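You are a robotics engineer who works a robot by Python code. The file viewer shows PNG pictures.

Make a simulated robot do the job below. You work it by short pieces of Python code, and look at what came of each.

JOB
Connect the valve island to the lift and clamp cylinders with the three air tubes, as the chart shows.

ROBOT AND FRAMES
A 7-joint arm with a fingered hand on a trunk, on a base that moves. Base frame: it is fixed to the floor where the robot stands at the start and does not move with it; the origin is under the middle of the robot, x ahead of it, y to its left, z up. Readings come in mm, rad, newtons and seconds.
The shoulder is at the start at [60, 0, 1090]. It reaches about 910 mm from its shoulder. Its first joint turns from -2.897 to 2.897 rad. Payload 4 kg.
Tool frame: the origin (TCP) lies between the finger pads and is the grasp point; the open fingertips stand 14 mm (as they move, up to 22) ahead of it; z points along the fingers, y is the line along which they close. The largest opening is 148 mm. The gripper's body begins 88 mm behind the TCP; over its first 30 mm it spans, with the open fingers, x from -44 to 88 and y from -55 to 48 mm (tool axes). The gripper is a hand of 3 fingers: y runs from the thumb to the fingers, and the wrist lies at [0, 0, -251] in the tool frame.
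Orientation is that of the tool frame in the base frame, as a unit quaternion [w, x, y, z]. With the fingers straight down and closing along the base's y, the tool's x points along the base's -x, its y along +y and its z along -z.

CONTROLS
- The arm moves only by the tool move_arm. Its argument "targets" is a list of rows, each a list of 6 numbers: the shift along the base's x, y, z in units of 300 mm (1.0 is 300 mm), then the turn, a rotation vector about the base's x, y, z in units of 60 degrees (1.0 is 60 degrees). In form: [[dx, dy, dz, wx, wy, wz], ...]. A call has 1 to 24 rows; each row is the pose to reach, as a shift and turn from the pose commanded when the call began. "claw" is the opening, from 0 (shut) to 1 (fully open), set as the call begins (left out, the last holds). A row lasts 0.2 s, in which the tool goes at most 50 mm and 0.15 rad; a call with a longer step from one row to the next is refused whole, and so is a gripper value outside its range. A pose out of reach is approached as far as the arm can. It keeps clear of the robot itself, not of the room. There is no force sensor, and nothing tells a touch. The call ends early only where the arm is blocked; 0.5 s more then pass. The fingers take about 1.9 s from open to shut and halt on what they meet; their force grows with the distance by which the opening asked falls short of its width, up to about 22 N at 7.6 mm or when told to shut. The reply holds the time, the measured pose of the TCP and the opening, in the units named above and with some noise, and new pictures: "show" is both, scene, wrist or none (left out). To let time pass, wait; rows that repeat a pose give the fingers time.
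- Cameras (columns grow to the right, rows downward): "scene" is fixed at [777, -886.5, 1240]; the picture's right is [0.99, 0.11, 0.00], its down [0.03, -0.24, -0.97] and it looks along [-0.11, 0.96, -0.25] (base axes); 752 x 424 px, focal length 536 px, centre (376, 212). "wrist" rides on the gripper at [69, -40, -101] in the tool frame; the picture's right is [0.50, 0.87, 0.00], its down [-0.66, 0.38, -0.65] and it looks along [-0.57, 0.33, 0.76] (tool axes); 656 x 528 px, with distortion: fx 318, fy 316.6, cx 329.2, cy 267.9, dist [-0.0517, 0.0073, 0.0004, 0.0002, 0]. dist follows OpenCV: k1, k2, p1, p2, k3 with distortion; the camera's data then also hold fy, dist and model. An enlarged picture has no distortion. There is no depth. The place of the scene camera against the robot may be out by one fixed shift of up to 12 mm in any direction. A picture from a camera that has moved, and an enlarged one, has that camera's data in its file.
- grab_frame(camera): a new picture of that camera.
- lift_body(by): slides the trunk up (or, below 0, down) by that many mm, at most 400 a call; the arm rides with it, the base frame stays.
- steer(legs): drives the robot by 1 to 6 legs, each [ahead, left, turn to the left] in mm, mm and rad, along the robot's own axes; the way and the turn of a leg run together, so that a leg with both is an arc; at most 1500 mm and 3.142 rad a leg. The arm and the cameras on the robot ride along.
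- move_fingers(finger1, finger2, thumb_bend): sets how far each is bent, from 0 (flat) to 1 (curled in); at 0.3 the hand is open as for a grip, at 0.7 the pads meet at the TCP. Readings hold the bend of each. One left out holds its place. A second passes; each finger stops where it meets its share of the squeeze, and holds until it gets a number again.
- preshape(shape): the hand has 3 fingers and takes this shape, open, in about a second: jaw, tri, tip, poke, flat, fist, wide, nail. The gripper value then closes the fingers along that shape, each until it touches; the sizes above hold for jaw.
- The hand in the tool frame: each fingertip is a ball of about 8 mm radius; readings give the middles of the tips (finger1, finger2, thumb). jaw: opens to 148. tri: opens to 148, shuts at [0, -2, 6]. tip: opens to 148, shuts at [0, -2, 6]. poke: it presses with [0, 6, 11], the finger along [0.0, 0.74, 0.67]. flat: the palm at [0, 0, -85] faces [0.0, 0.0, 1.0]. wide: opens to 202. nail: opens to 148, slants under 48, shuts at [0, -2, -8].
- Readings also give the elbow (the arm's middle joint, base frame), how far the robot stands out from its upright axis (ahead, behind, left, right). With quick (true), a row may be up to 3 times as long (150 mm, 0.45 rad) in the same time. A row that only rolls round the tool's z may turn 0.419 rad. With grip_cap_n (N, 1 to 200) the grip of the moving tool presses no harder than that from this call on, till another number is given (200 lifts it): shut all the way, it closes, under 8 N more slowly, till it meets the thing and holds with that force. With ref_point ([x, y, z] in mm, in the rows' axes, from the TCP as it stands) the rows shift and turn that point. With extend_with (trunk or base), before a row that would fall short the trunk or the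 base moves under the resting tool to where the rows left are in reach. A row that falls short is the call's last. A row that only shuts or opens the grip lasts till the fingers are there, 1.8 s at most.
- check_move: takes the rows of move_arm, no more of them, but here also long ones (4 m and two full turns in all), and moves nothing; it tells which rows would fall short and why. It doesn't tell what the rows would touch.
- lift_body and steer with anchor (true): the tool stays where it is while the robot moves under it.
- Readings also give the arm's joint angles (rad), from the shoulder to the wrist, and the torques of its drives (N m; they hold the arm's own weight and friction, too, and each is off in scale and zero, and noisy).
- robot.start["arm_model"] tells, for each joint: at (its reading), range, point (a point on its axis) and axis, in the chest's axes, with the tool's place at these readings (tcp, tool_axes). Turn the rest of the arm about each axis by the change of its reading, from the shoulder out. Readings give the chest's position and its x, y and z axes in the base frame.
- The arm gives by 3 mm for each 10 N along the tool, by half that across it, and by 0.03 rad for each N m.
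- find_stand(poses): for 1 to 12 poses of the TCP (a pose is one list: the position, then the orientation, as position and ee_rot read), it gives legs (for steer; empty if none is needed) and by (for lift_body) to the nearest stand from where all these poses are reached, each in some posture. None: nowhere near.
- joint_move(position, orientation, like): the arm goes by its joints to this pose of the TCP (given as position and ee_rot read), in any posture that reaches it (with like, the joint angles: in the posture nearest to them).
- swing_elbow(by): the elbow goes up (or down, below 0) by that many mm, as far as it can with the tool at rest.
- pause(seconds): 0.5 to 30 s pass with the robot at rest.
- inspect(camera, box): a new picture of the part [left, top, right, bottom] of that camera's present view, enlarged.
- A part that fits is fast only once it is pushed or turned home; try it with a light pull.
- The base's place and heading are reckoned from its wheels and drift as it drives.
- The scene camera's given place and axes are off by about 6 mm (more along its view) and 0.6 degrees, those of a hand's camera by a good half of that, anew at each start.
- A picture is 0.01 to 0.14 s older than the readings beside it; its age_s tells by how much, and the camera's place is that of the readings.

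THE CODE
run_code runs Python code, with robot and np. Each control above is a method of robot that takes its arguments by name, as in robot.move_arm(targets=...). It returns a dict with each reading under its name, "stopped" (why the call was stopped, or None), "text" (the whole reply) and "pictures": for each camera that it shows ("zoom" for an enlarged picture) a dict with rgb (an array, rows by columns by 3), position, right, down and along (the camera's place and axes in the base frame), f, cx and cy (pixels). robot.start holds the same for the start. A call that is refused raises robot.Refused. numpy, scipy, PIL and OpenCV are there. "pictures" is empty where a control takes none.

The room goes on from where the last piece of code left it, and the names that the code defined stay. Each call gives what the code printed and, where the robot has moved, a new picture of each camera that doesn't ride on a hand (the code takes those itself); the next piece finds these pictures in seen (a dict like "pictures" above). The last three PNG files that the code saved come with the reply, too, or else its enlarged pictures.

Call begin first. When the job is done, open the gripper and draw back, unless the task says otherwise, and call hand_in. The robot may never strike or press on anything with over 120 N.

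Request:
begin()

```text
The code runs in /workdir/runs/start0.
time_s: 0.0
position: [391.6, -255.9, 1143.8]
ee_rot: [0.0, 0.0, 1.0, 0.0]
opening: 148.0
shape: jaw
bend: [0.3, 0.3, 0.3]
fingertips: [[70.7, 40.8, 6.5], [-71.0, 40.4, 6.6], [0.1, -80.9, 6.0]]
joint angles: [0.838, 0.176, 0.208, 1.574, -0.037, 1.395, -2.196]
joint torques: [0.06, -10.29, -0.05, -6.38, -0.09, -0.06, 0.0]
elbow: [128.3, -64.4, 1416.0]
trunk travel left (down, up): [-525.0, 65.0]
robot x, y, heading: [2.2, -0.5, -0.006]
stands out: [474.0, 285.0, 328.0, 347.0]
chest position: [-0.6, 0.3, 1089.1]
chest axes: [[1.0, 0.0, 0.0], [0.0, 1.0, 0.0], [0.0, 0.0, 1.0]]
at 0 s; pictures: scene
```

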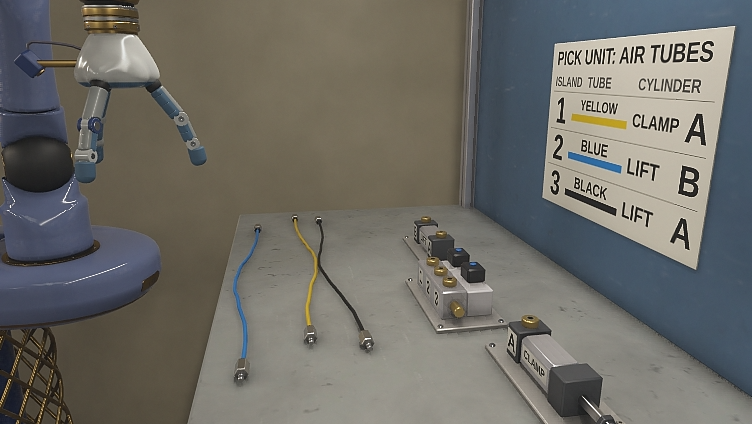

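```python
print(robot.start.keys())
print(robot.start['text'])
print(robot.start['arm_model'])
from PIL import Image
def save(p,name):
    Image.fromarray(np.asarray(p['rgb']).astype(np.uint8)).save(name)
r=robot.inspect(camera='scene',box=[380,200,520,340]);save(r['pictures']['zoom'],'a.png')
print({k:v for k,v in r['pictures']['zoom'].items() if k!='rgb'}, r['pictures']['zoom']['rgb'].shape)
r=robot.inspect(camera='scene',box=[470,295,640,424]);save(r['pictures']['zoom'],'b.png')
r=robot.inspect(camera='scene',box=[220,300,390,400]);save(r['pictures']['zoom'],'c.png')
print(r['text'])
```

```text
dict_keys(['stopped', 'text', 'time_s', 'position', 'ee_rot', 'opening', 'shape', 'bend', 'fingertips', 'joint angles', 'joint torques', 'elbow', 'trunk travel left (down, up)', 'robot x, y, heading', 'stands out', 'chest position', 'chest axes', 'pictures', 'arm_model'])
time_s: 0.0
position: [391.6, -255.9, 1143.8]
ee_rot: [0.0, 0.0, 1.0, 0.0]
opening: 148.0
shape: jaw
bend: [0.3, 0.3, 0.3]
fingertips: [[70.7, 40.8, 6.5], [-71.0, 40.4, 6.6], [0.1, -80.9, 6.0]]
joint angles: [0.838, 0.176, 0.208, 1.574, -0.037, 1.395, -2.196]
joint torques: [0.06, -10.29, -0.05, -6.38, -0.09, -0.06, 0.0]
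elbow: [128.3, -64.4, 1416.0]
trunk travel left (down, up): [-525.0, 65.0]
robot x, y, heading: [2.2, -0.5, -0.006]
stands out: [474.0, 285.0, 328.0, 347.0]
chest position: [-0.6, 0.3, 1089.1]
chest axes: [[1.0, 0.0, 0.0], [0.0, 1.0, 0.0], [0.0, 0.0, 1.0]]
{'at': [0.83706, 0.17628, 0.20787, 1.57446, -0.0363, 1.39452, -2.19597], 'range': [[-2.86234, 2.86234], [-1.46608, 2.05949], [-2.56563, 2.56563], [0.03491, 2.56563], [-2.86234, 2.86234], [-2.00713, 2.00713], [-3.00197, 3.00197]], 'point': [[60.0, 0.0, -161.7], [60.0, 0.0, 0.2], [71.8, -13.2, 99.6], [128.6, -64.9, 325.3], [215.6, -129.4, 343.1], [391.1, -256.2, 304.6], [391.1, -256.2, 234.6]], 'axis': [[0.0, 0.0, -1.0], [0.7426, 0.6697, 0.0], [0.1174, -0.1302, 0.9845], [0.5905, 0.8062, 0.0362], [0.798, -0.5766, -0.1752], [0.5857, 0.8105, 0.0004], [0.0004, 0.0002, -1.0]], 'slides': [False, False, False, False, False, False, False], 'tcp': [391.2, -256.2, 53.9], 'tool_axes': [[-1.0, 0.0006, -0.0004], [0.0006, 1.0, 0.0002], [0.0004, 0.0002, -1.0]]}
{'position': array([ 777. , -886.5, 1240. ]), 'right': array([0.9936, 0.1131, 0.    ]), 'down': array([ 0.0278, -0.2445, -0.9692]), 'along': array([-0.1096,  0.963 , -0.2461]), 'f': 1622.6, 'cx': 151.9, 'cy': 36.3, 'age_s': 0.078} (424, 752, 3)
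4.24 times; it has an f, cx and cy of its own
at 0 s; pictures: a.png, b.png, c.png
```

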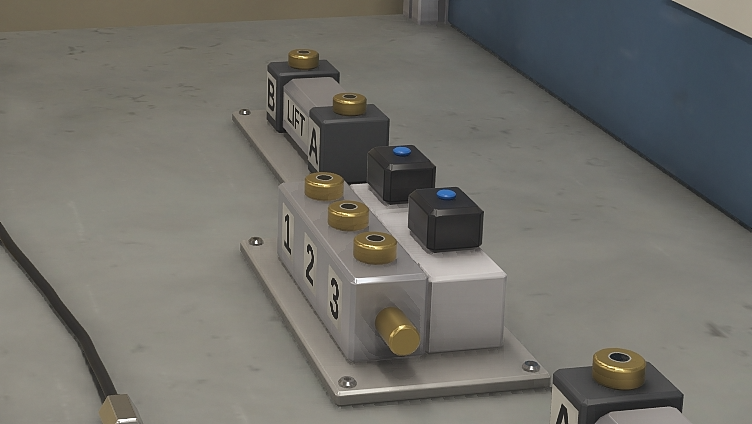

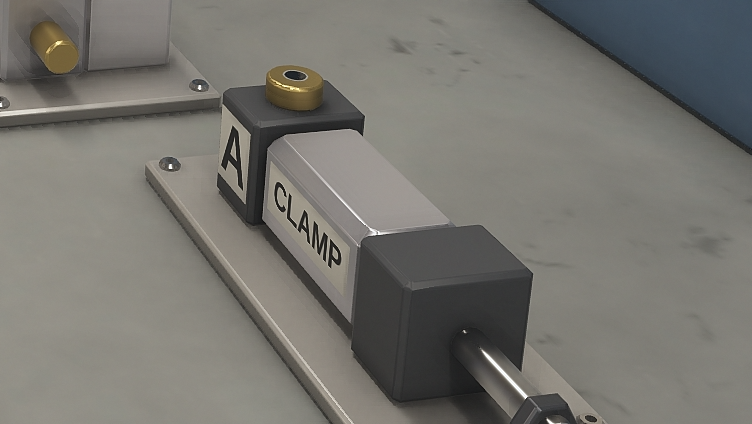

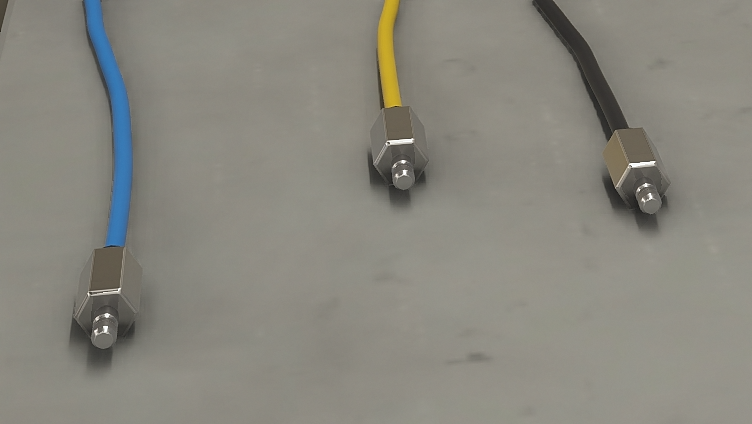

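```python
r=robot.inspect(camera='scene',box=[520,10,752,280]);save(r['pictures']['zoom'],'a.png')
r=robot.inspect(camera='scene',box=[230,195,350,265]);save(r['pictures']['zoom'],'b.png')
r=robot.grab_frame(camera='wrist');save(r['pictures']['wrist'],'c.png')
print({k:v for k,v in r['pictures']['wrist'].items() if k!='rgb'})
print({k:v for k,v in robot.start['pictures']['scene'].items() if k!='rgb'})
```

```text
{'position': array([ 321.5, -295.3, 1244.9]), 'right': array([-5.011e-01,  8.654e-01,  6.000e-04]), 'down': array([0.6551, 0.3788, 0.6537]), 'along': array([ 0.5655,  0.328 , -0.7568]), 'f': 318.0, 'cx': 329.2, 'cy': 267.9, 'fy': 316.6, 'dist': array([-0.0517,  0.0073,  0.0004,  0.0002,  0.    ]), 'model': 'radial', 'age_s': 0.083}
{'position': array([ 777. , -886.5, 1240. ]), 'right': array([0.9936, 0.1131, 0.    ]), 'down': array([ 0.0278, -0.2445, -0.9692]), 'along': array([-0.1096,  0.963 , -0.2461]), 'f': 535.8, 'cx': 376.0, 'cy': 212.0, 'age_s': 0.078}
at 0 s; pictures: a.png, b.png, c.png
```

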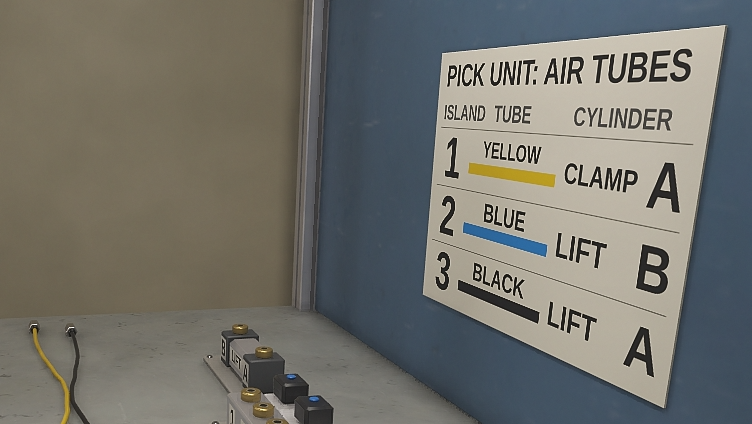

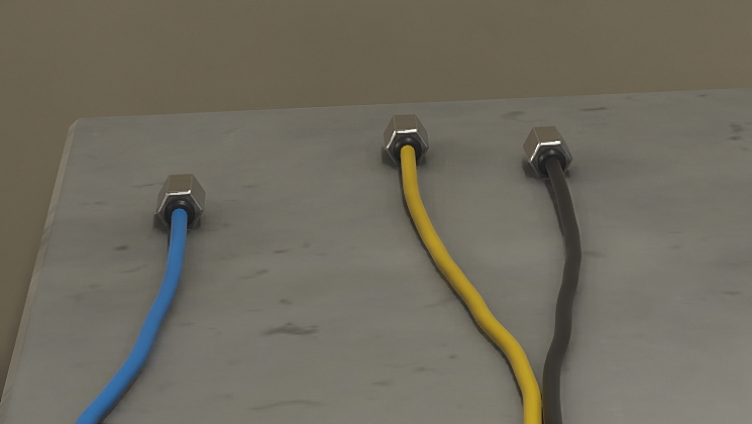

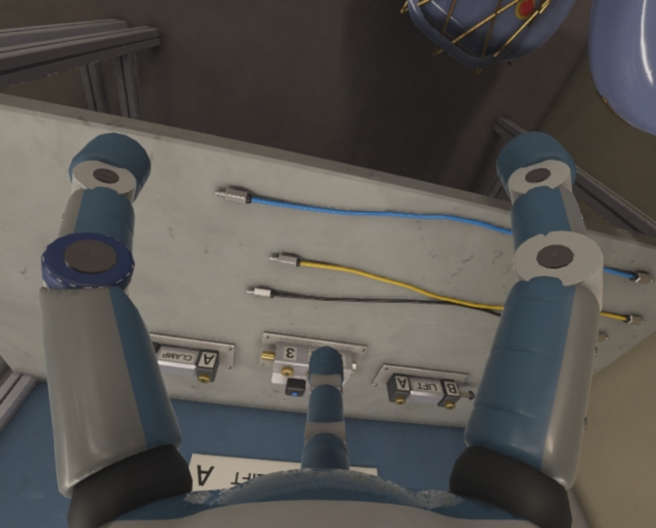

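```python
import cv2
from scipy.spatial.transform import Rotation as Rot
np.set_printoptions(precision=3,suppress=True,linewidth=160)
def ray(p,u,v):
    if 'dist' in p and p.get('dist') is not None:
        K=np.array([[p['f'],0,p['cx']],[0,p.get('fy',p['f']),p['cy']],[0,0,1.]])
        xy=cv2.undistortPointsIter(np.array([[[u,v]]],float),K,np.array(p['dist'],float),None,None,(3,100,1e-9))[0,0]
    else:
        xy=np.array([(u-p['cx'])/p['f'],(v-p['cy'])/p.get('fy',p['f'])])
    d=xy[0]*np.array(p['right'])+xy[1]*np.array(p['down'])+np.array(p['along'])
    return np.array(p['position'],float),d/np.linalg.norm(d)
def proj(p,X):
    X=np.atleast_2d(np.array(X,float))-np.array(p['position'])
    c=np.stack([X@np.array(p['right']),X@np.array(p['down']),X@np.array(p['along'])],1)
    x=c[:,0]/c[:,2];y=c[:,1]/c[:,2]
    if 'dist' in p and p.get('dist') is not None:
        k1,k2,p1,p2,k3=p['dist'];r2=x*x+y*y;s=1+k1*r2+k2*r2*r2+k3*r2**3
        x,y=x*s+2*p1*x*y+p2*(r2+2*x*x),y*s+p1*(r2+2*y*y)+2*p2*x*y
    return np.stack([p['cx']+p['f']*x,p['cy']+p.get('fy',p['f'])*y],1)
def tri(obs):
    A=np.zeros((3,3));b=np.zeros(3);rs=[]
    for p,u,v in obs:
        o,d=ray(p,u,v);M=np.eye(3)-np.outer(d,d);A+=M;b+=M@o;rs.append((o,M))
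    X=np.linalg.solve(A,b)
    return X,np.array([np.linalg.norm(M@(X-o)) for o,M in rs])
def onz(p,u,v,z):
    o,d=ray(p,u,v);return o+d*(z-o[2])/d[2]
S0=robot.start['pictures']['scene'];W0=r['pictures']['wrist']
for n,a,b in [('blue',(241,371),(235,193)),('yel',(310,335),(285,260)),('blk',(367,342),(261,292)),('blueF',(258,228),(641,277)),('yelF',(295,218),(633,319)),('p3',(449,281),(287,371)),('clA',(530,320),(204,378)),('lA',(441,234),(398,401)),('lB',(426,219),(450,405))]:
    print(n,*tri([(S0,*a),(W0,*b)]))
```

```text
blue [ 541.764 -304.771  881.532] [2.256 2.256]
yel [ 606.785 -204.751  884.63 ] [2.746 2.746]
blk [ 689.202 -209.431  881.553] [3.111 3.111]
blueF [356.558 304.901 886.551] [1.639 1.639]
yelF [419.972 407.224 885.82 ] [1.902 1.902]
p3 [ 801.886 -104.692  935.32 ] [1.596 1.596]
clA [ 904.082 -228.068  934.872] [2.059 2.059]
lA [790.15  137.635 938.124] [1.033 1.033]
lB [757.45  251.829 935.94 ] [0.518 0.518]
at 0 s; pictures: none, as the robot has not moved
```

```python
def q2R(q): return Rot.from_quat([q[1],q[2],q[3],q[0]]).as_matrix()
def R2q(R):
    x,y,z,w=Rot.from_matrix(R).as_quat();return [float(w),float(x),float(y),float(z)]
class St: pass
st=St();st.p=np.array(robot.start['position'],float);st.R=q2R(robot.start['ee_rot']);st.r=robot.start
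def sync(r=None):
    if r is None: r=robot.pause(seconds=0.5)
    st.r=r;st.p=np.array(r['position'],float);st.R=q2R(r['ee_rot'])
def rows_to(p,R,step=40,astep=0.12,p0=None,R0=None):
    p0=st.p if p0 is None else p0;R0=st.R if R0 is None else R0
    dp=np.array(p,float)-p0;w=Rot.from_matrix(R@R0.T).as_rotvec()
    n=max(1,int(np.ceil(max(np.linalg.norm(dp)/step,np.linalg.norm(w)/astep))))
    return [(p0+dp*(i+1)/n,Rot.from_rotvec(w*(i+1)/n).as_matrix()@R0) for i in range(n)]
def torows(poses):
    return [[float(v) for v in np.r_[(p-st.p)/300,Rot.from_matrix(R@st.R.T).as_rotvec()/np.radians(60)]] for p,R in poses]
def run(poses,verbose=True,**kw):
    i=0
    while i<len(poses):
        ch=[]
        for P in poses[i:i+24]:
            if ch and np.linalg.norm(Rot.from_matrix(P[1]@st.R.T).as_rotvec())>2.6: break
            ch.append(P)
        r=robot.move_arm(targets=torows(ch),**kw);st.r=r
        i+=len(ch)
        st.p,st.R=ch[-1][0].copy(),ch[-1][1].copy()
        ep=np.array(r['position'])-st.p;ea=np.linalg.norm(Rot.from_matrix(q2R(r['ee_rot'])@st.R.T).as_rotvec())
        if r['stopped'] or np.linalg.norm(ep)>12 or ea>0.08:
            print('!!STOP',r['stopped'],ep,ea,r['text']);sync(r);raise RuntimeError('stopped')
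    if verbose: print('t',r['time_s'],'pos',r['position'],'err',ep,'ea %.3f'%ea,'open',r['opening'],'q',r['joint angles'])
    return r
def go(p=None,R=None,step=40,astep=0.12,**kw):
    p=st.p if p is None else p;R=st.R if R is None else R
    return run(rows_to(p,R,step,astep),**kw)
def check(p,R):
    r=robot.check_move(targets=torows([(np.array(p,float),R)]));return r['text']
LOG=[]
def wrist(name=None):
    r=robot.grab_frame(camera='wrist');p=r['pictures']['wrist']
    if name: save(p,name)
    return p
def zoom(cam,box,name=None):
    r=robot.inspect(camera=cam,box=[int(round(b)) for b in box]);p=r['pictures']['zoom']
    if name: save(p,name)
    return p
r=go([620,-180,1060])
print(r['text'])
W1=wrist('a.png')
print(robot.grab_frame(camera='wrist').keys())
```

```text
t 1.9 pos [618.3, -179.4, 1059.4] err [-1.7  0.6 -0.6] ea 0.004 open 148.0 q [0.424, 0.791, 0.257, 0.883, -0.183, 1.489, -1.796]
time_s: 1.9
position: [618.3, -179.4, 1059.4]
ee_rot: [-0.002, 0.001, 1.0, 0.0]
opening: 148.0
shape: jaw
bend: [0.3, 0.3, 0.3]
fingertips: [[70.7, 40.8, 6.5], [-71.0, 40.4, 6.6], [0.1, -80.9, 6.0]]
joint angles: [0.424, 0.791, 0.257, 0.883, -0.183, 1.489, -1.796]
joint torques: [0.26, -18.05, 0.97, -6.28, -0.02, -0.05, 0.0]
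elbow: [302.5, -99.0, 1303.5]
joints allow a turn about the tool's z of: [5.061, -1.396]
trunk travel left (down, up): [-525.0, 65.0]
robot x, y, heading: [2.2, -0.5, -0.006]
stands out: [702.0, 285.0, 328.0, 270.0]
chest position: [-0.8, 0.3, 1089.1]
chest axes: [[1.0, 0.0, 0.0002], [0.0, 1.0, 0.0], [-0.0002, 0.0, 1.0]]
dict_keys(['stopped', 'text', 'taken', 'pictures'])
at 2 s; pictures: scene, a.png
```

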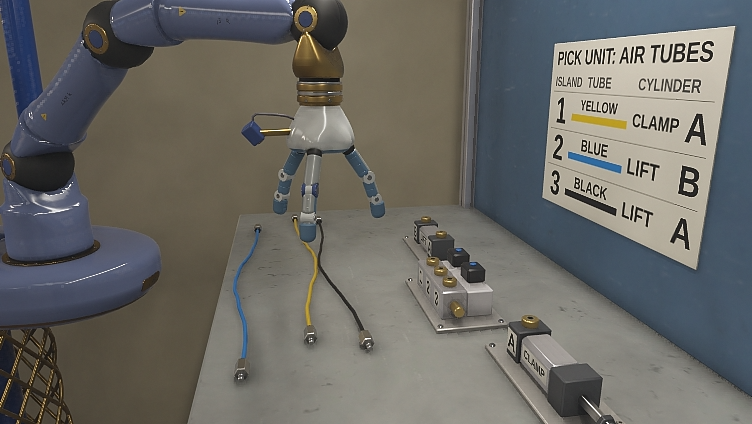

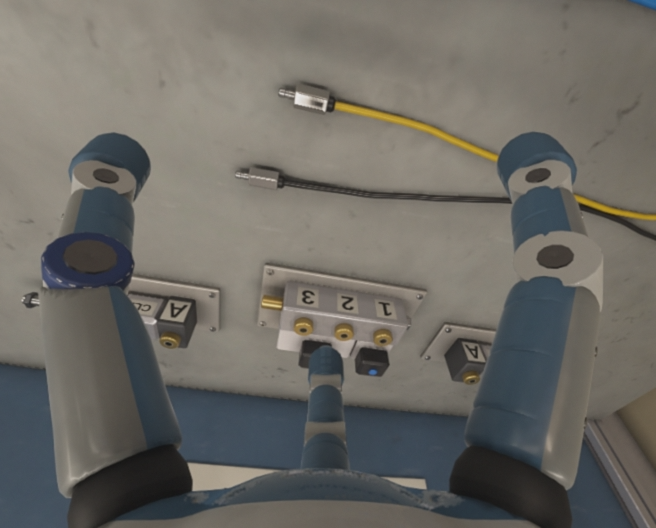

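```python
def claw(mm,n=1,**kw):
    r=robot.move_arm(targets=[[0,0,0,0,0,0]]*n,claw=float(mm/148.),**kw);st.r=r;return r
ims=[]
for sh in ['jaw','tri','tip','nail']:
    r=robot.preshape(shape=sh)
    for mm in [60,40,30,18,0]:
        r=claw(mm)
        print(sh,mm,r['opening'],r['bend'],r['fingertips'])
        if mm==18:
            a=zoom('scene',[260,120,400,250])['rgb'][:,160:590];b=wrist()['rgb'][52:476,114:544]
            ims.append(np.vstack([a,b]))
Image.fromarray(np.hstack(ims)).save('a.png')
print(r['text'])
```

```text
jaw 60 57.4 [0.54, 0.54, 0.54] [[32.0, 17.8, 6.7], [-32.1, 18.4, 6.6], [0.0, -36.8, 6.2]]
jaw 40 39.8 [0.6, 0.6, 0.59] [[23.3, 14.0, 4.9], [-24.0, 14.0, 6.1], [-0.2, -27.3, 5.9]]
jaw 30 30.5 [0.64, 0.64, 0.62] [[16.6, 10.4, 4.1], [-18.0, 10.3, 4.5], [-0.1, -20.7, 5.2]]
jaw 18 16.8 [0.67, 0.67, 0.66] [[11.7, 6.8, 5.5], [-13.1, 8.8, 5.4], [-0.5, -16.4, 5.8]]
jaw 0 0.0 [0.71, 0.71, 0.7] [[4.9, 3.5, 5.3], [-4.8, 3.6, 5.9], [-0.1, -5.1, 5.1]]
tri 60 57.4 [0.54, 0.55, 0.54] [[31.8, 18.7, 5.4], [-31.6, 17.8, 5.9], [-0.2, -36.3, 5.8]]
tri 40 37.7 [0.6, 0.6, 0.6] [[22.8, 13.1, 6.1], [-22.4, 13.1, 6.2], [-0.4, -27.1, 6.3]]
tri 30 29.9 [0.62, 0.63, 0.61] [[18.9, 11.0, 6.2], [-18.7, 10.4, 6.5], [0.1, -23.4, 6.3]]
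tri 18 16.6 [0.67, 0.67, 0.65] [[11.6, 8.3, 4.7], [-12.7, 6.9, 4.9], [0.0, -16.1, 4.6]]
tri 0 0.1 [0.7, 0.7, 0.7] [[6.7, 2.9, 5.6], [-6.3, 4.4, 5.7], [-0.7, -6.3, 6.7]]
tip 60 59.4 [0.55, 0.55, 0.53] [[31.1, 18.9, 5.7], [-31.5, 18.6, 5.5], [0.9, -38.5, 6.1]]
tip 40 38.1 [0.61, 0.61, 0.59] [[21.5, 13.1, 5.0], [-21.9, 12.5, 5.4], [-0.1, -26.6, 5.9]]
tip 30 29.5 [0.65, 0.65, 0.62] [[16.0, 8.9, 3.7], [-16.2, 9.6, 4.5], [-0.7, -21.6, 5.5]]
tip 18 16.1 [0.66, 0.66, 0.66] [[13.0, 7.8, 6.5], [-13.0, 6.5, 6.2], [1.1, -15.6, 6.0]]
tip 0 0.0 [0.7, 0.7, 0.7] [[5.8, 3.4, 6.1], [-6.1, 4.5, 6.2], [-0.4, -5.0, 6.5]]
nail 60 59.1 [0.56, 0.57, 0.47] [[31.3, 18.2, -2.1], [-31.7, 17.1, -0.8], [-0.5, -37.2, -1.4]]
nail 40 39.3 [0.64, 0.64, 0.52] [[23.9, 13.6, -8.3], [-23.2, 14.7, -7.7], [-0.5, -27.7, -7.2]]
nail 30 28.7 [0.68, 0.68, 0.55] [[19.0, 10.4, -8.8], [-18.4, 11.5, -7.8], [0.0, -23.2, -8.9]]
nail 18 16.5 [0.71, 0.71, 0.59] [[12.8, 7.2, -9.2], [-13.5, 7.7, -8.0], [0.5, -15.9, -8.5]]
nail 0 0.1 [0.75, 0.75, 0.64] [[6.4, 3.5, -7.7], [-5.3, 3.3, -6.6], [-0.1, -6.6, -8.0]]
time_s: 33.4
position: [618.3, -179.7, 1059.5]
ee_rot: [0.001, 0.0, 1.0, 0.001]
opening: 0.1
shape: nail
bend: [0.75, 0.75, 0.64]
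fingertips: [[6.4, 3.5, -7.7], [-5.3, 3.3, -6.6], [-0.1, -6.6, -8.0]]
joint angles: [0.426, 0.785, 0.257, 0.892, -0.182, 1.482, -1.796]
joint torques: [0.01, -18.09, 0.77, -6.27, -0.1, -0.04, 0.0]
elbow: [304.0, -98.8, 1304.8]
joints allow a turn about the tool's z of: [5.061, -1.396]
trunk travel left (down, up): [-525.0, 65.0]
robot x, y, heading: [2.2, -0.5, -0.006]
stands out: [676.0, 285.0, 328.0, 261.0]
chest position: [-0.5, 0.3, 1089.1]
chest axes: [[1.0, 0.0, -0.0001], [0.0, 1.0, 0.0], [0.0001, 0.0, 1.0]]
at 33 s; pictures: scene, a.png
```

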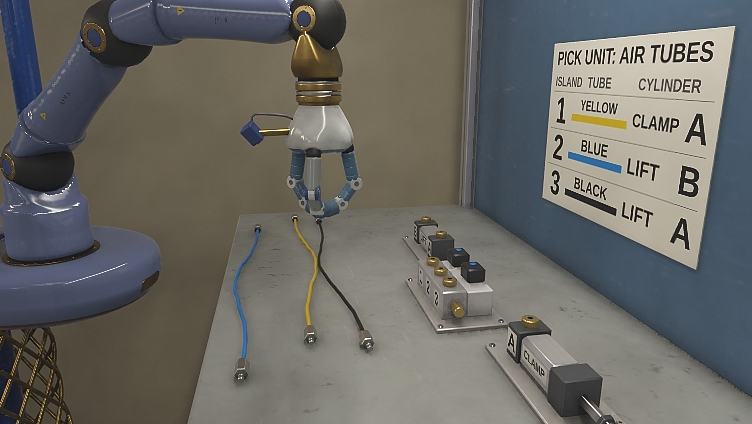

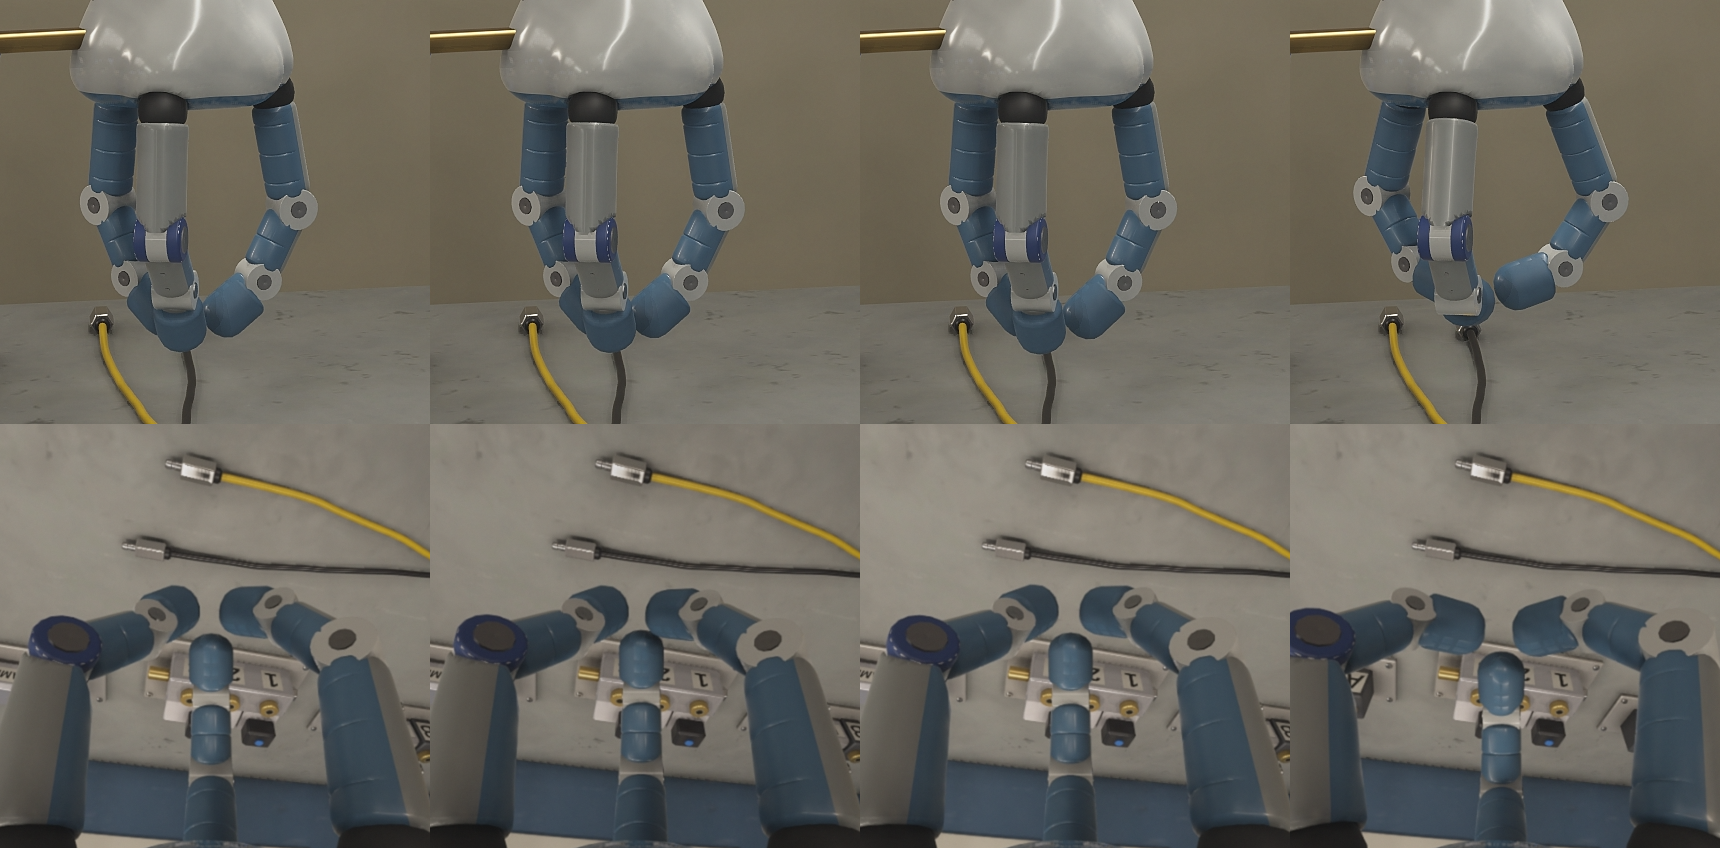

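```python
robot.preshape(shape='jaw')
V={}
def zoomat(cam,X,half,name=None,ref=None):
    if ref is None: ref = wrist() if cam=='wrist' else S0
    u,v=proj(ref,X)[0]
    H,W=ref['rgb'].shape[:2]
    hw=half;hh=half*H/W
    u=np.clip(u,hw,W-hw);v=np.clip(v,hh,H-hh)
    return zoom(cam,[u-hw,v-hh,u+hw,v+hh],name)
go([700,-110,1040])
w=wrist('a.png')
z=zoomat('wrist',[790,-68,925],110,'b.png',w);V['i0']=z
print({k:v for k,v in z.items() if k!='rgb'},z['rgb'].shape)
z=zoomat('wrist',[689,-209,883],55,'c.png',w);V['k0']=z
```

```text
!!STOP None [-21.6 -16.3   5.1] 0.0028284252391303694 time_s: 35.4
position: [678.4, -126.3, 1045.1]
ee_rot: [0.001, 0.0, 1.0, 0.001]
opening: 147.5
shape: jaw
bend: [0.3, 0.3, 0.3]
fingertips: [[70.2, 40.3, 5.7], [-71.5, 41.5, 5.9], [-0.2, -82.4, 6.0]]
joint angles: [0.232, 1.129, 0.237, 0.269, -0.218, 1.751, -1.74]
joint torques: [-0.06, -20.42, 0.26, -5.81, -0.03, -0.13, 0.0]
elbow: [371.3, -66.6, 1199.2]
out of reach, approached as far as the arm can: row 3 (row 3: the arm is stretched; short by 26.0 mm and 0.0 rad)
joints allow a turn about the tool's z of: [4.712, -1.222]
trunk travel left (down, up): [-525.0, 65.0]
robot x, y, heading: [2.2, -0.5, -0.006]
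stands out: [762.0, 285.0, 328.0, 261.0]
chest position: [-0.6, 0.2, 1089.1]
chest axes: [[1.0, -0.0001, 0.0], [0.0001, 1.0, 0.0001], [0.0, -0.0001, 1.0]]
Traceback (most recent call last):
  File "code6", line 10, in <module>
    go([700,-110,1040])
    ~~^^^^^^^^^^^^^^^^^
  File "code4", line 33, in go
    return run(rows_to(p,R,step,astep),**kw)
  File "code4", line 28, in run
    print('!!STOP',r['stopped'],ep,ea,r['text']);sync(r);raise RuntimeError('stopped')
                                                         ^^^^^^^^^^^^^^^^^^^^^^^^^^^^^
RuntimeError: stopped
at 35 s; pictures: scene
```

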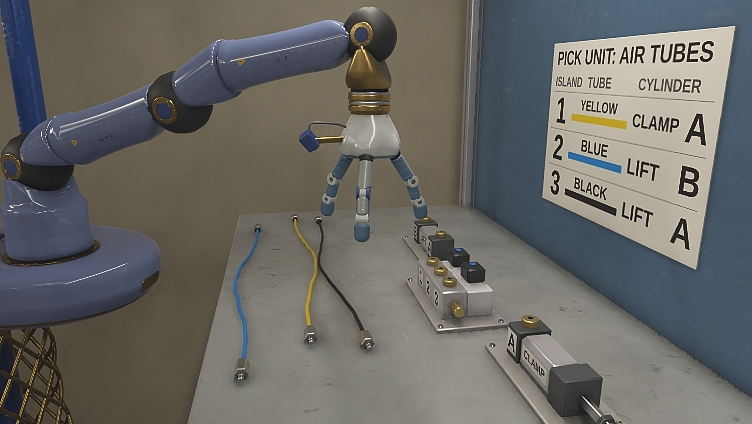

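```python
r=robot.move_arm(targets=torows(rows_to([640,-120,1030],st.R)));print(r['position'],r['ee_rot']);
print(r['text'])
AM=robot.start['arm_model']
q0=np.array(AM['at']);AP=np.array(AM['point']);AX=np.array(AM['axis']);AX/=np.linalg.norm(AX,axis=1)[:,None];RNG=np.array(AM['range'])
T0=np.eye(4);T0[:3,:3]=np.array(AM['tool_axes']).T;T0[:3,3]=AM['tcp']
def fk(q,full=False):
    R=np.eye(3);t=np.zeros(3);pts=[];axs=[]
    for i in range(7):
        pts.append(R@AP[i]+t);axs.append(R@AX[i])
        Ri=Rot.from_rotvec(AX[i]*(q[i]-q0[i])).as_matrix()
        t=t+R@(AP[i]-Ri@AP[i]);R=R@Ri
    p=R@T0[:3,3]+t;Rt=R@T0[:3,:3]
    return (p,Rt,np.array(pts),np.array(axs)) if full else (p,Rt)
p,R=fk(np.array(r['joint angles']));print(p+r['chest position'],R)
w=wrist('a.png')
z=zoomat('wrist',[790,-68,925],110,'b.png',w);V['i0']=z
print({k:v for k,v in z.items() if k!='rgb'},z['rgb'].shape)
z=zoomat('wrist',[689,-209,883],55,'c.png',w);V['k0']=z
```

```text
[641.9, -119.0, 1028.4] [0.002, 0.001, 1.0, 0.001]
time_s: 36.2
position: [641.9, -119.0, 1028.4]
ee_rot: [0.002, 0.001, 1.0, 0.001]
opening: 147.5
shape: jaw
bend: [0.3, 0.3, 0.3]
fingertips: [[70.2, 40.3, 5.7], [-71.5, 41.5, 5.9], [-0.2, -82.4, 6.0]]
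joint angles: [0.321, 0.813, 0.258, 0.937, -0.188, 1.408, -1.681]
joint torques: [-0.22, -18.22, 0.88, -6.28, -0.04, -0.02, -0.02]
elbow: [322.0, -77.9, 1296.2]
joints allow a turn about the tool's z of: [5.061, -1.396]
trunk travel left (down, up): [-525.0, 65.0]
robot x, y, heading: [2.2, -0.5, -0.006]
stands out: [724.0, 285.0, 328.0, 261.0]
chest position: [-0.3, 0.3, 1089.1]
chest axes: [[1.0, 0.0, -0.0003], [0.0, 1.0, 0.0], [0.0003, 0.0, 1.0]]
[ 640.696 -118.442 1028.404] [[-1.     0.001  0.003]
 [ 0.001  1.     0.   ]
 [-0.003  0.    -1.   ]]
{'position': array([ 570.4, -159.3, 1128.6]), 'right': array([-0.499,  0.867, -0.002]), 'down': array([0.654, 0.378, 0.655]), 'along': array([ 0.568,  0.326, -0.756]), 'f': 927.5, 'cx': 421.4, 'cy': 127.0, 'age_s': 0.071} (527, 656, 3)
at 36 s; pictures: scene, a.png, b.png, c.png
```

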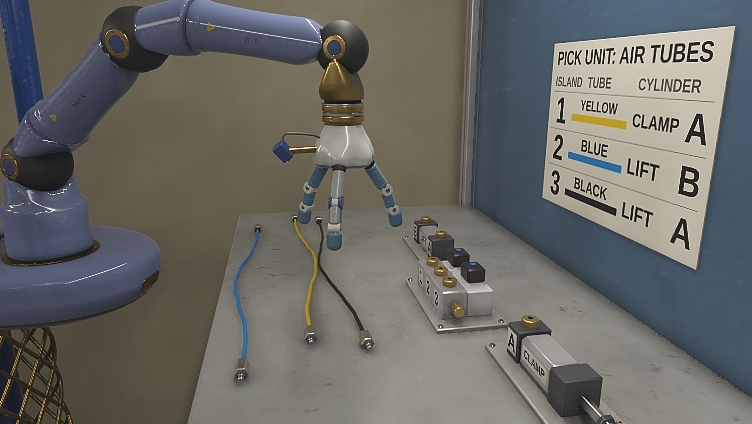

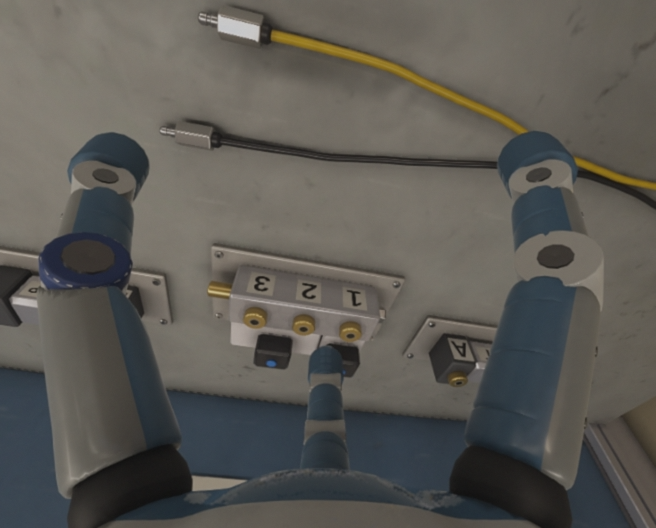

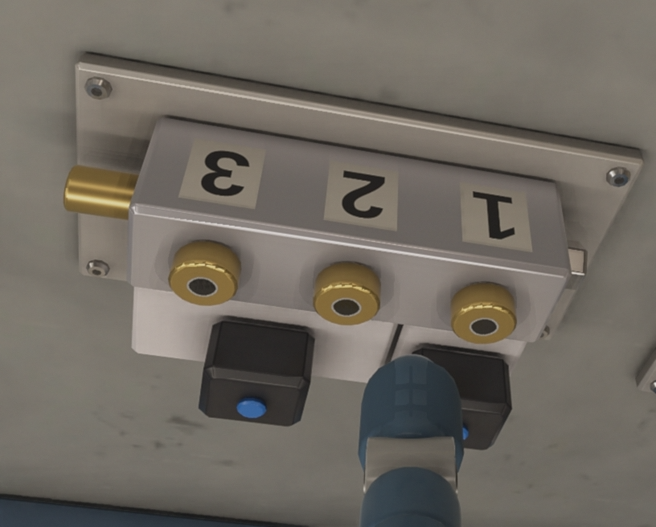

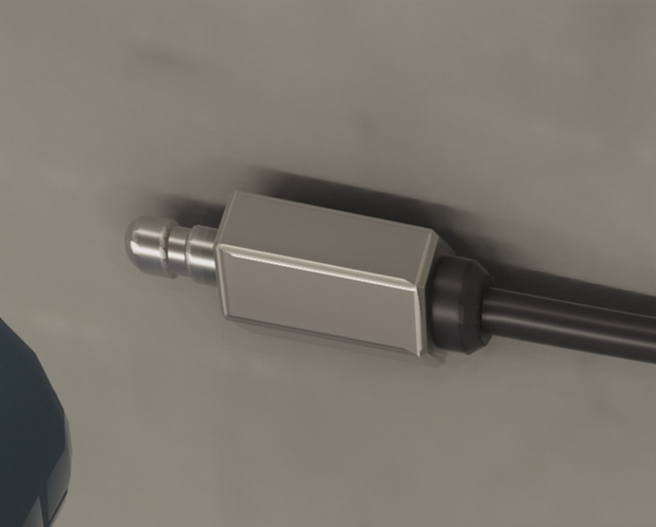

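```python
sync()
def unit(v): v=np.array(v,float);return v/np.linalg.norm(v)
def toolR(z,x):
    z=unit(z);x=np.array(x,float);x=unit(x-z*(x@z));return np.stack([x,np.cross(z,x),z],1)
def azv(a,el=0):
    a=np.radians(a);el=np.radians(el);return np.array([np.cos(a)*np.cos(el),np.sin(a)*np.cos(el),np.sin(el)])
def Rz(a): return Rot.from_euler('z',a,degrees=True).as_matrix()
def find_hole(p,X,search=14,dbg=None):
    uv=proj(p,X)[0];d=(np.array(X)-p['position'])@p['along'];s=p['f']/d
    im=p['rgb'].astype(float);H,W=im.shape[:2]
    if not(0<uv[0]<W and 0<uv[1]<H): return None
    g=cv2.GaussianBlur(im.mean(2),(0,0),0.8)
    brass=((im[...,0]-im[...,2])>0.35*im[...,0])&(im[...,0]>60)
    best=None
    m=(g<62).astype(np.uint8)&(~brass).astype(np.uint8)
    n,lab,stt,cen=cv2.connectedComponentsWithStats(m)
    for i in range(1,n):
        a=stt[i,4]/s/s
        if not 5<a<70: continue
        if np.linalg.norm(cen[i]-uv)>search*s: continue
        mm=(lab==i).astype(np.uint8)
        cs,_=cv2.findContours(mm,cv2.RETR_EXTERNAL,cv2.CHAIN_APPROX_NONE);c=max(cs,key=len)
        if len(c)<8: continue
        k=lambda r:cv2.getStructuringElement(cv2.MORPH_ELLIPSE,(2*int(r)+1,)*2)
        ring=cv2.dilate(mm,k(max(3,3.5*s)))&~cv2.dilate(mm,k(max(1,1.5*s)))
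        fr=brass[ring>0].mean()
        e=cv2.fitEllipse(c);fill=stt[i,4]/(np.pi/4*(e[1][0]+1)*(e[1][1]+1))
        if fr>0.6 and fill>0.8 and (best is None or fr>best[0]): best=(fr,np.array(e[0]),(max(e[1])+1)/s)
    return None if best is None else (best[1],best[2])
P={'3':np.array([802,-105,935.]),'2':np.array([791,-62,935.]),'1':np.array([778,-20,935.]),'cA':np.array([904,-228,935.]),'lA':np.array([790,138,936.]),'lB':np.array([757,252,936.])}
z=V['i0']
for k,(u,v) in {'3':(202,287),'2':(345,306),'1':(483,327)}.items():
    P[k]=onz(z,u,v,935);print(k,P[k],find_hole(z,P[k]))
SZ={}
for k in P:
    z=zoomat('scene',P[k],63);SZ[k]=z;print(k,find_hole(z,P[k]),proj(z,P[k]))
Image.fromarray(np.vstack([np.hstack([SZ[k]['rgb'] for k in ks]) for ks in (['1','cA'],['lA','lB'])])).save('a.png')
tg=np.array([790,-62,935.])
cands=[]
for xa,zd in [(150,azv(10,-60)),(106,azv(10,-60)),(60,azv(20,-55)),(16,azv(16,-50)),(0,azv(0,-30)),(-20,azv(-20,-45)),(-50,azv(10,-55))]:
    R=Rot.align_vectors([zd],[[0,0,-1]])[0].as_matrix()@toolR([0,0,-1],azv(xa))
    cands.append((tg-110*zd,R));print(xa,cands[-1][0],check(*cands[-1]))
```

```text
3 [ 811.214 -103.248  935.   ] (array([201.906, 286.432]), np.float64(8.109760386987027))
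2 [796.68  -58.594 935.   ] (array([345.781, 306.744]), np.float64(7.7286588709413016))
1 [783.307 -12.911 935.   ] (array([483.513, 326.317]), np.float64(7.897266392517864))
3 (array([338.642, 200.551]), np.float64(7.928769986206207)) [[373.259 210.069]]
2 (array([345.582, 203.343]), np.float64(7.74187299538594)) [[374.122 213.214]]
1 (array([351.5, 200.5]), np.float64(7.6335260618946545)) [[378.815 209.512]]
cA (array([371.654, 208.41 ]), np.float64(7.986363498850115)) [[373.729 211.66 ]]
lA (array([377.799, 195.896]), np.float64(7.150525353294474)) [[376.596 211.961]]
lB (array([376.163, 197.632]), np.float64(6.678175328896099)) [[374.335 210.031]]
150 [ 735.836  -71.551 1030.263] every row is in reach
fingertips at the last pose, as now bent (base frame): [[701.0, 0.0, 1011.0], [810.0, -73.0, 1065.0], [704.0, -141.0, 999.0]]
106 [ 735.836  -71.551 1030.263] every row is in reach
fingertips at the last pose, as now bent (base frame): [[754.0, 7.0, 1042.0], [791.0, -130.0, 1049.0], [670.0, -92.0, 984.0]]
60 [ 730.712  -83.579 1025.107] every row is in reach
fingertips at the last pose, as now bent (base frame): [[791.0, -47.0, 1067.0], [738.0, -163.0, 1004.0], [671.0, -39.0, 990.0]]
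16 [ 722.032  -81.489 1019.265] every row is in reach
fingertips at the last pose, as now bent (base frame): [[789.0, -105.0, 1060.0], [684.0, -135.0, 969.0], [702.0, -2.0, 1015.0]]
0 [694.737 -62.    990.   ] every row is in reach
fingertips at the last pose, as now bent (base frame): [[735.0, -103.0, 1049.0], [664.0, -103.0, 925.0], [699.0, 20.0, 987.0]]
-20 [ 716.909  -35.397 1012.782] would fall short: row 1 (row 1: joint 7 at its end (1 is at the shoulder); short by 11.0 mm and 0.262 rad; another posture of the arm reaches the last pose; with extend_with the robot looks for a place from which the rows are in reach)
fingertips at the last pose, as now bent (base frame): [[753.0, -93.0, 1059.0], [659.0, -59.0, 958.0], [748.0, 40.0, 1009.0]]
-50 [ 727.865  -72.956 1025.107] would fall short: row 1 (row 1: joint 7 at its end (1 is at the shoulder); short by 9.0 mm and 0.209 rad; another posture of the arm reaches the last pose; with extend_with the robot looks for a place from which the rows are in reach)
fingertips at the last pose, as now bent (base frame): [[745.0, -154.0, 1020.0], [666.0, -42.0, 979.0], [781.0, -22.0, 1061.0]]
at 37 s; pictures: scene, a.png
```

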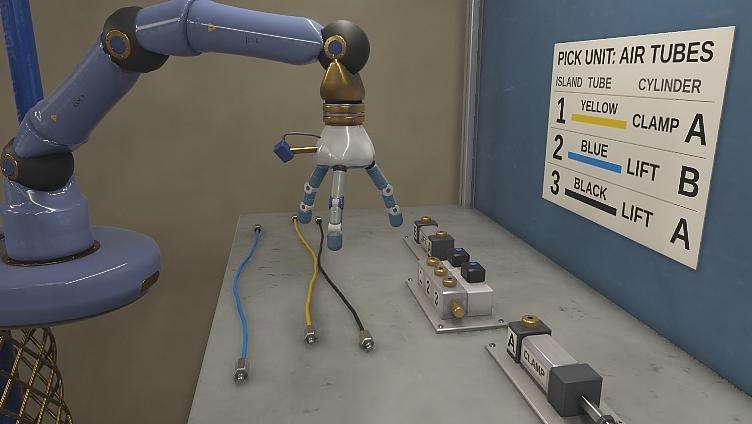

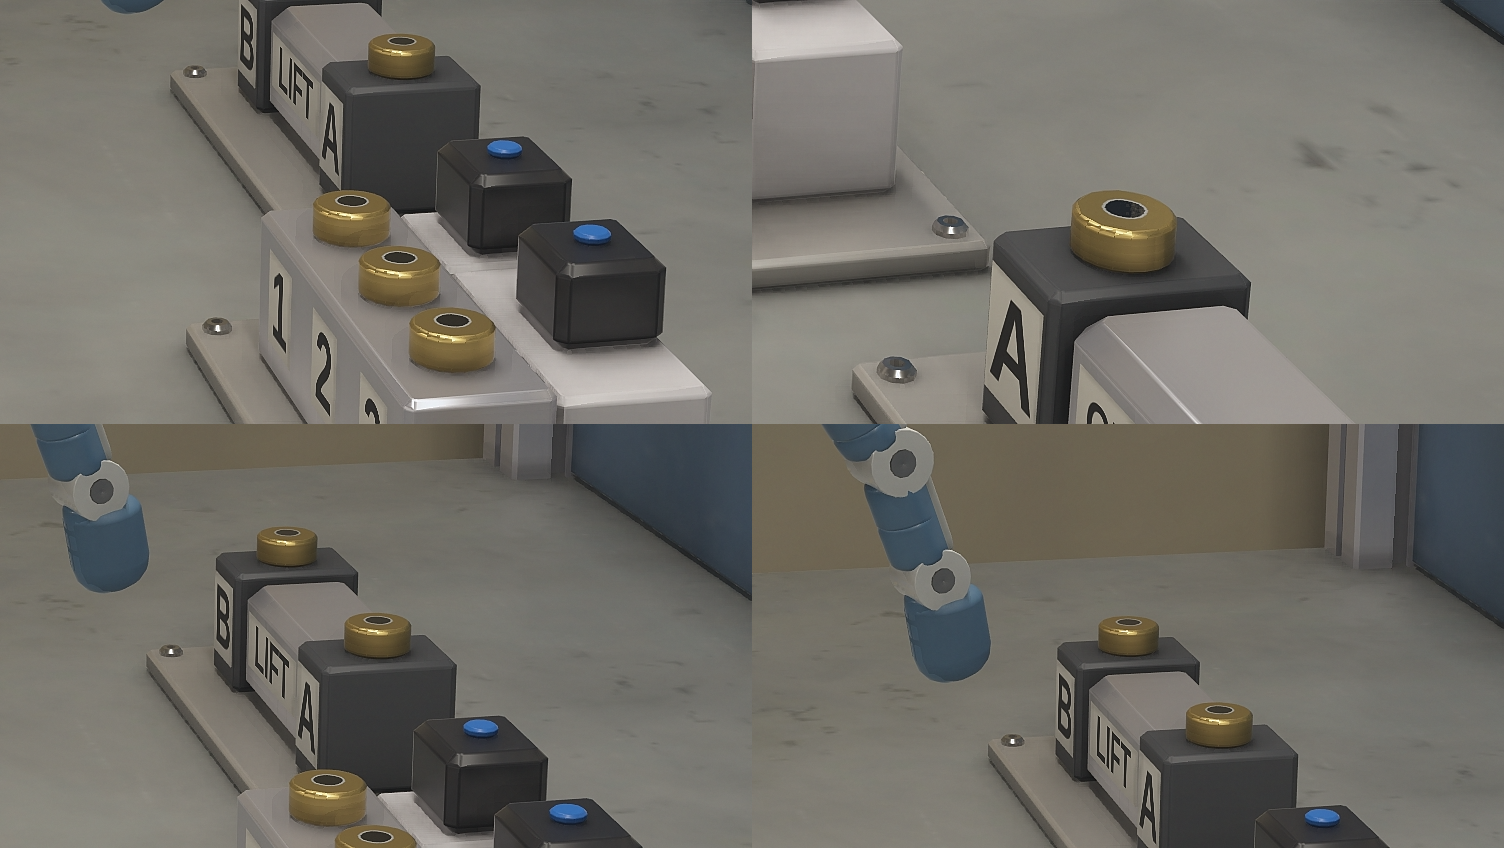

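```python
claw(60)
OBS=[]  # (pic, key, uv)
def look(keys,name=None,half=60):
    w=wrist(name)
    for k in keys:
        uv=proj(w,P[k])[0]
        if (P[k]-w['position'])@w['along']<50 or not(15<uv[0]<640 and 15<uv[1]<510): continue
        z=zoomat('wrist',P[k],half,None,w)
        h=find_hole(z,P[k],search=18)
        if h is not None: OBS.append((z,k,h[0]));print('  ',k,h[0],'%.1f'%h[1],proj(z,P[k])[0])
    return w
look(list(P))
ws=[]
for p,R in cands[:5]:
    go(p+[0,0,10],R);robot.pause(seconds=0.5)
    ws.append(look(list(P))['rgb'])
Image.fromarray(np.vstack([np.hstack(ws[:3]),np.hstack(ws[3:]+[ws[0]*0])])).save('a.png')
```

```text
3 [331.71 259.19] 8.3 [331.241 259.933]
   2 [325.625 261.954] 6.0 [327.874 260.339]
   1 [329.342 259.779] 8.1 [326.762 260.898]
   lA [337.593 282.444] 8.3 [319.683 258.078]
t 40.7 pos [733.9, -72.2, 1041.2] err [-1.936 -0.649  0.937] ea 0.003 open 58.8 q [0.316, 0.698, 0.253, 1.213, 0.007, 0.749, -1.211]
   3 [284.6   297.764] 8.6 [331.479 267.554]
   2 [291.967 298.105] 8.4 [330.178 265.699]
   1 [287.697 297.763] 8.9 [323.825 269.138]
   lA [340.391 319.775] 11.4 [323.617 268.376]
t 43.0 pos [733.9, -72.3, 1041.2] err [-1.936 -0.749  0.937] ea 0.002 open 58.8 q [0.22, 0.686, 0.087, 1.215, 0.168, 0.75, -0.538]
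   3 [261.363 327.468] 8.2 [328.619 267.34 ]
   2 [260.879 333.645] 8.4 [329.99  267.985]
   1 [241.623 342.277] 9.2 [321.94  270.522]
   cA [308.235 316.766] 8.0 [327.71  263.615]
t 45.3 pos [729.1, -84.9, 1034.4] err [-1.612 -1.321 -0.707] ea 0.005 open 58.8 q [0.271, 0.674, 0.042, 1.285, 0.463, 0.717, 0.0]
   3 [273.171 347.755] 8.2 [329.118 266.238]
   2 [270.383 354.064] 8.6 [326.916 268.161]
   1 [263.457 371.146] 9.5 [327.634 268.95 ]
   cA [319.529 311.453] 7.8 [325.475 263.419]
t 47.5 pos [722.0, -81.6, 1029.0] err [-0.032 -0.111 -0.265] ea 0.003 open 58.8 q [0.227, 0.606, -0.028, 1.473, 0.71, 0.546, 0.529]
   3 [287.623 381.26 ] 8.3 [325.467 268.533]
   2 [290.181 384.726] 8.5 [327.239 267.407]
   1 [297.354 398.944] 9.0 [331.54  269.461]
   cA [316.09 320.17] 8.1 [318.389 269.141]
t 49.5 pos [694.8, -62.4, 998.9] err [ 0.063 -0.4   -1.1  ] ea 0.005 open 58.8 q [1.014, 0.937, 1.175, 1.981, 0.651, -0.588, 0.227]
   3 [331.233 353.597] 8.3 [324.767 266.098]
   2 [333.479 356.655] 8.5 [329.537 266.392]
   1 [338.397 373.158] 8.9 [333.124 269.581]
   cA [336.429 296.081] 8.0 [321.545 269.07 ]
at 50 s; pictures: scene, a.png
```

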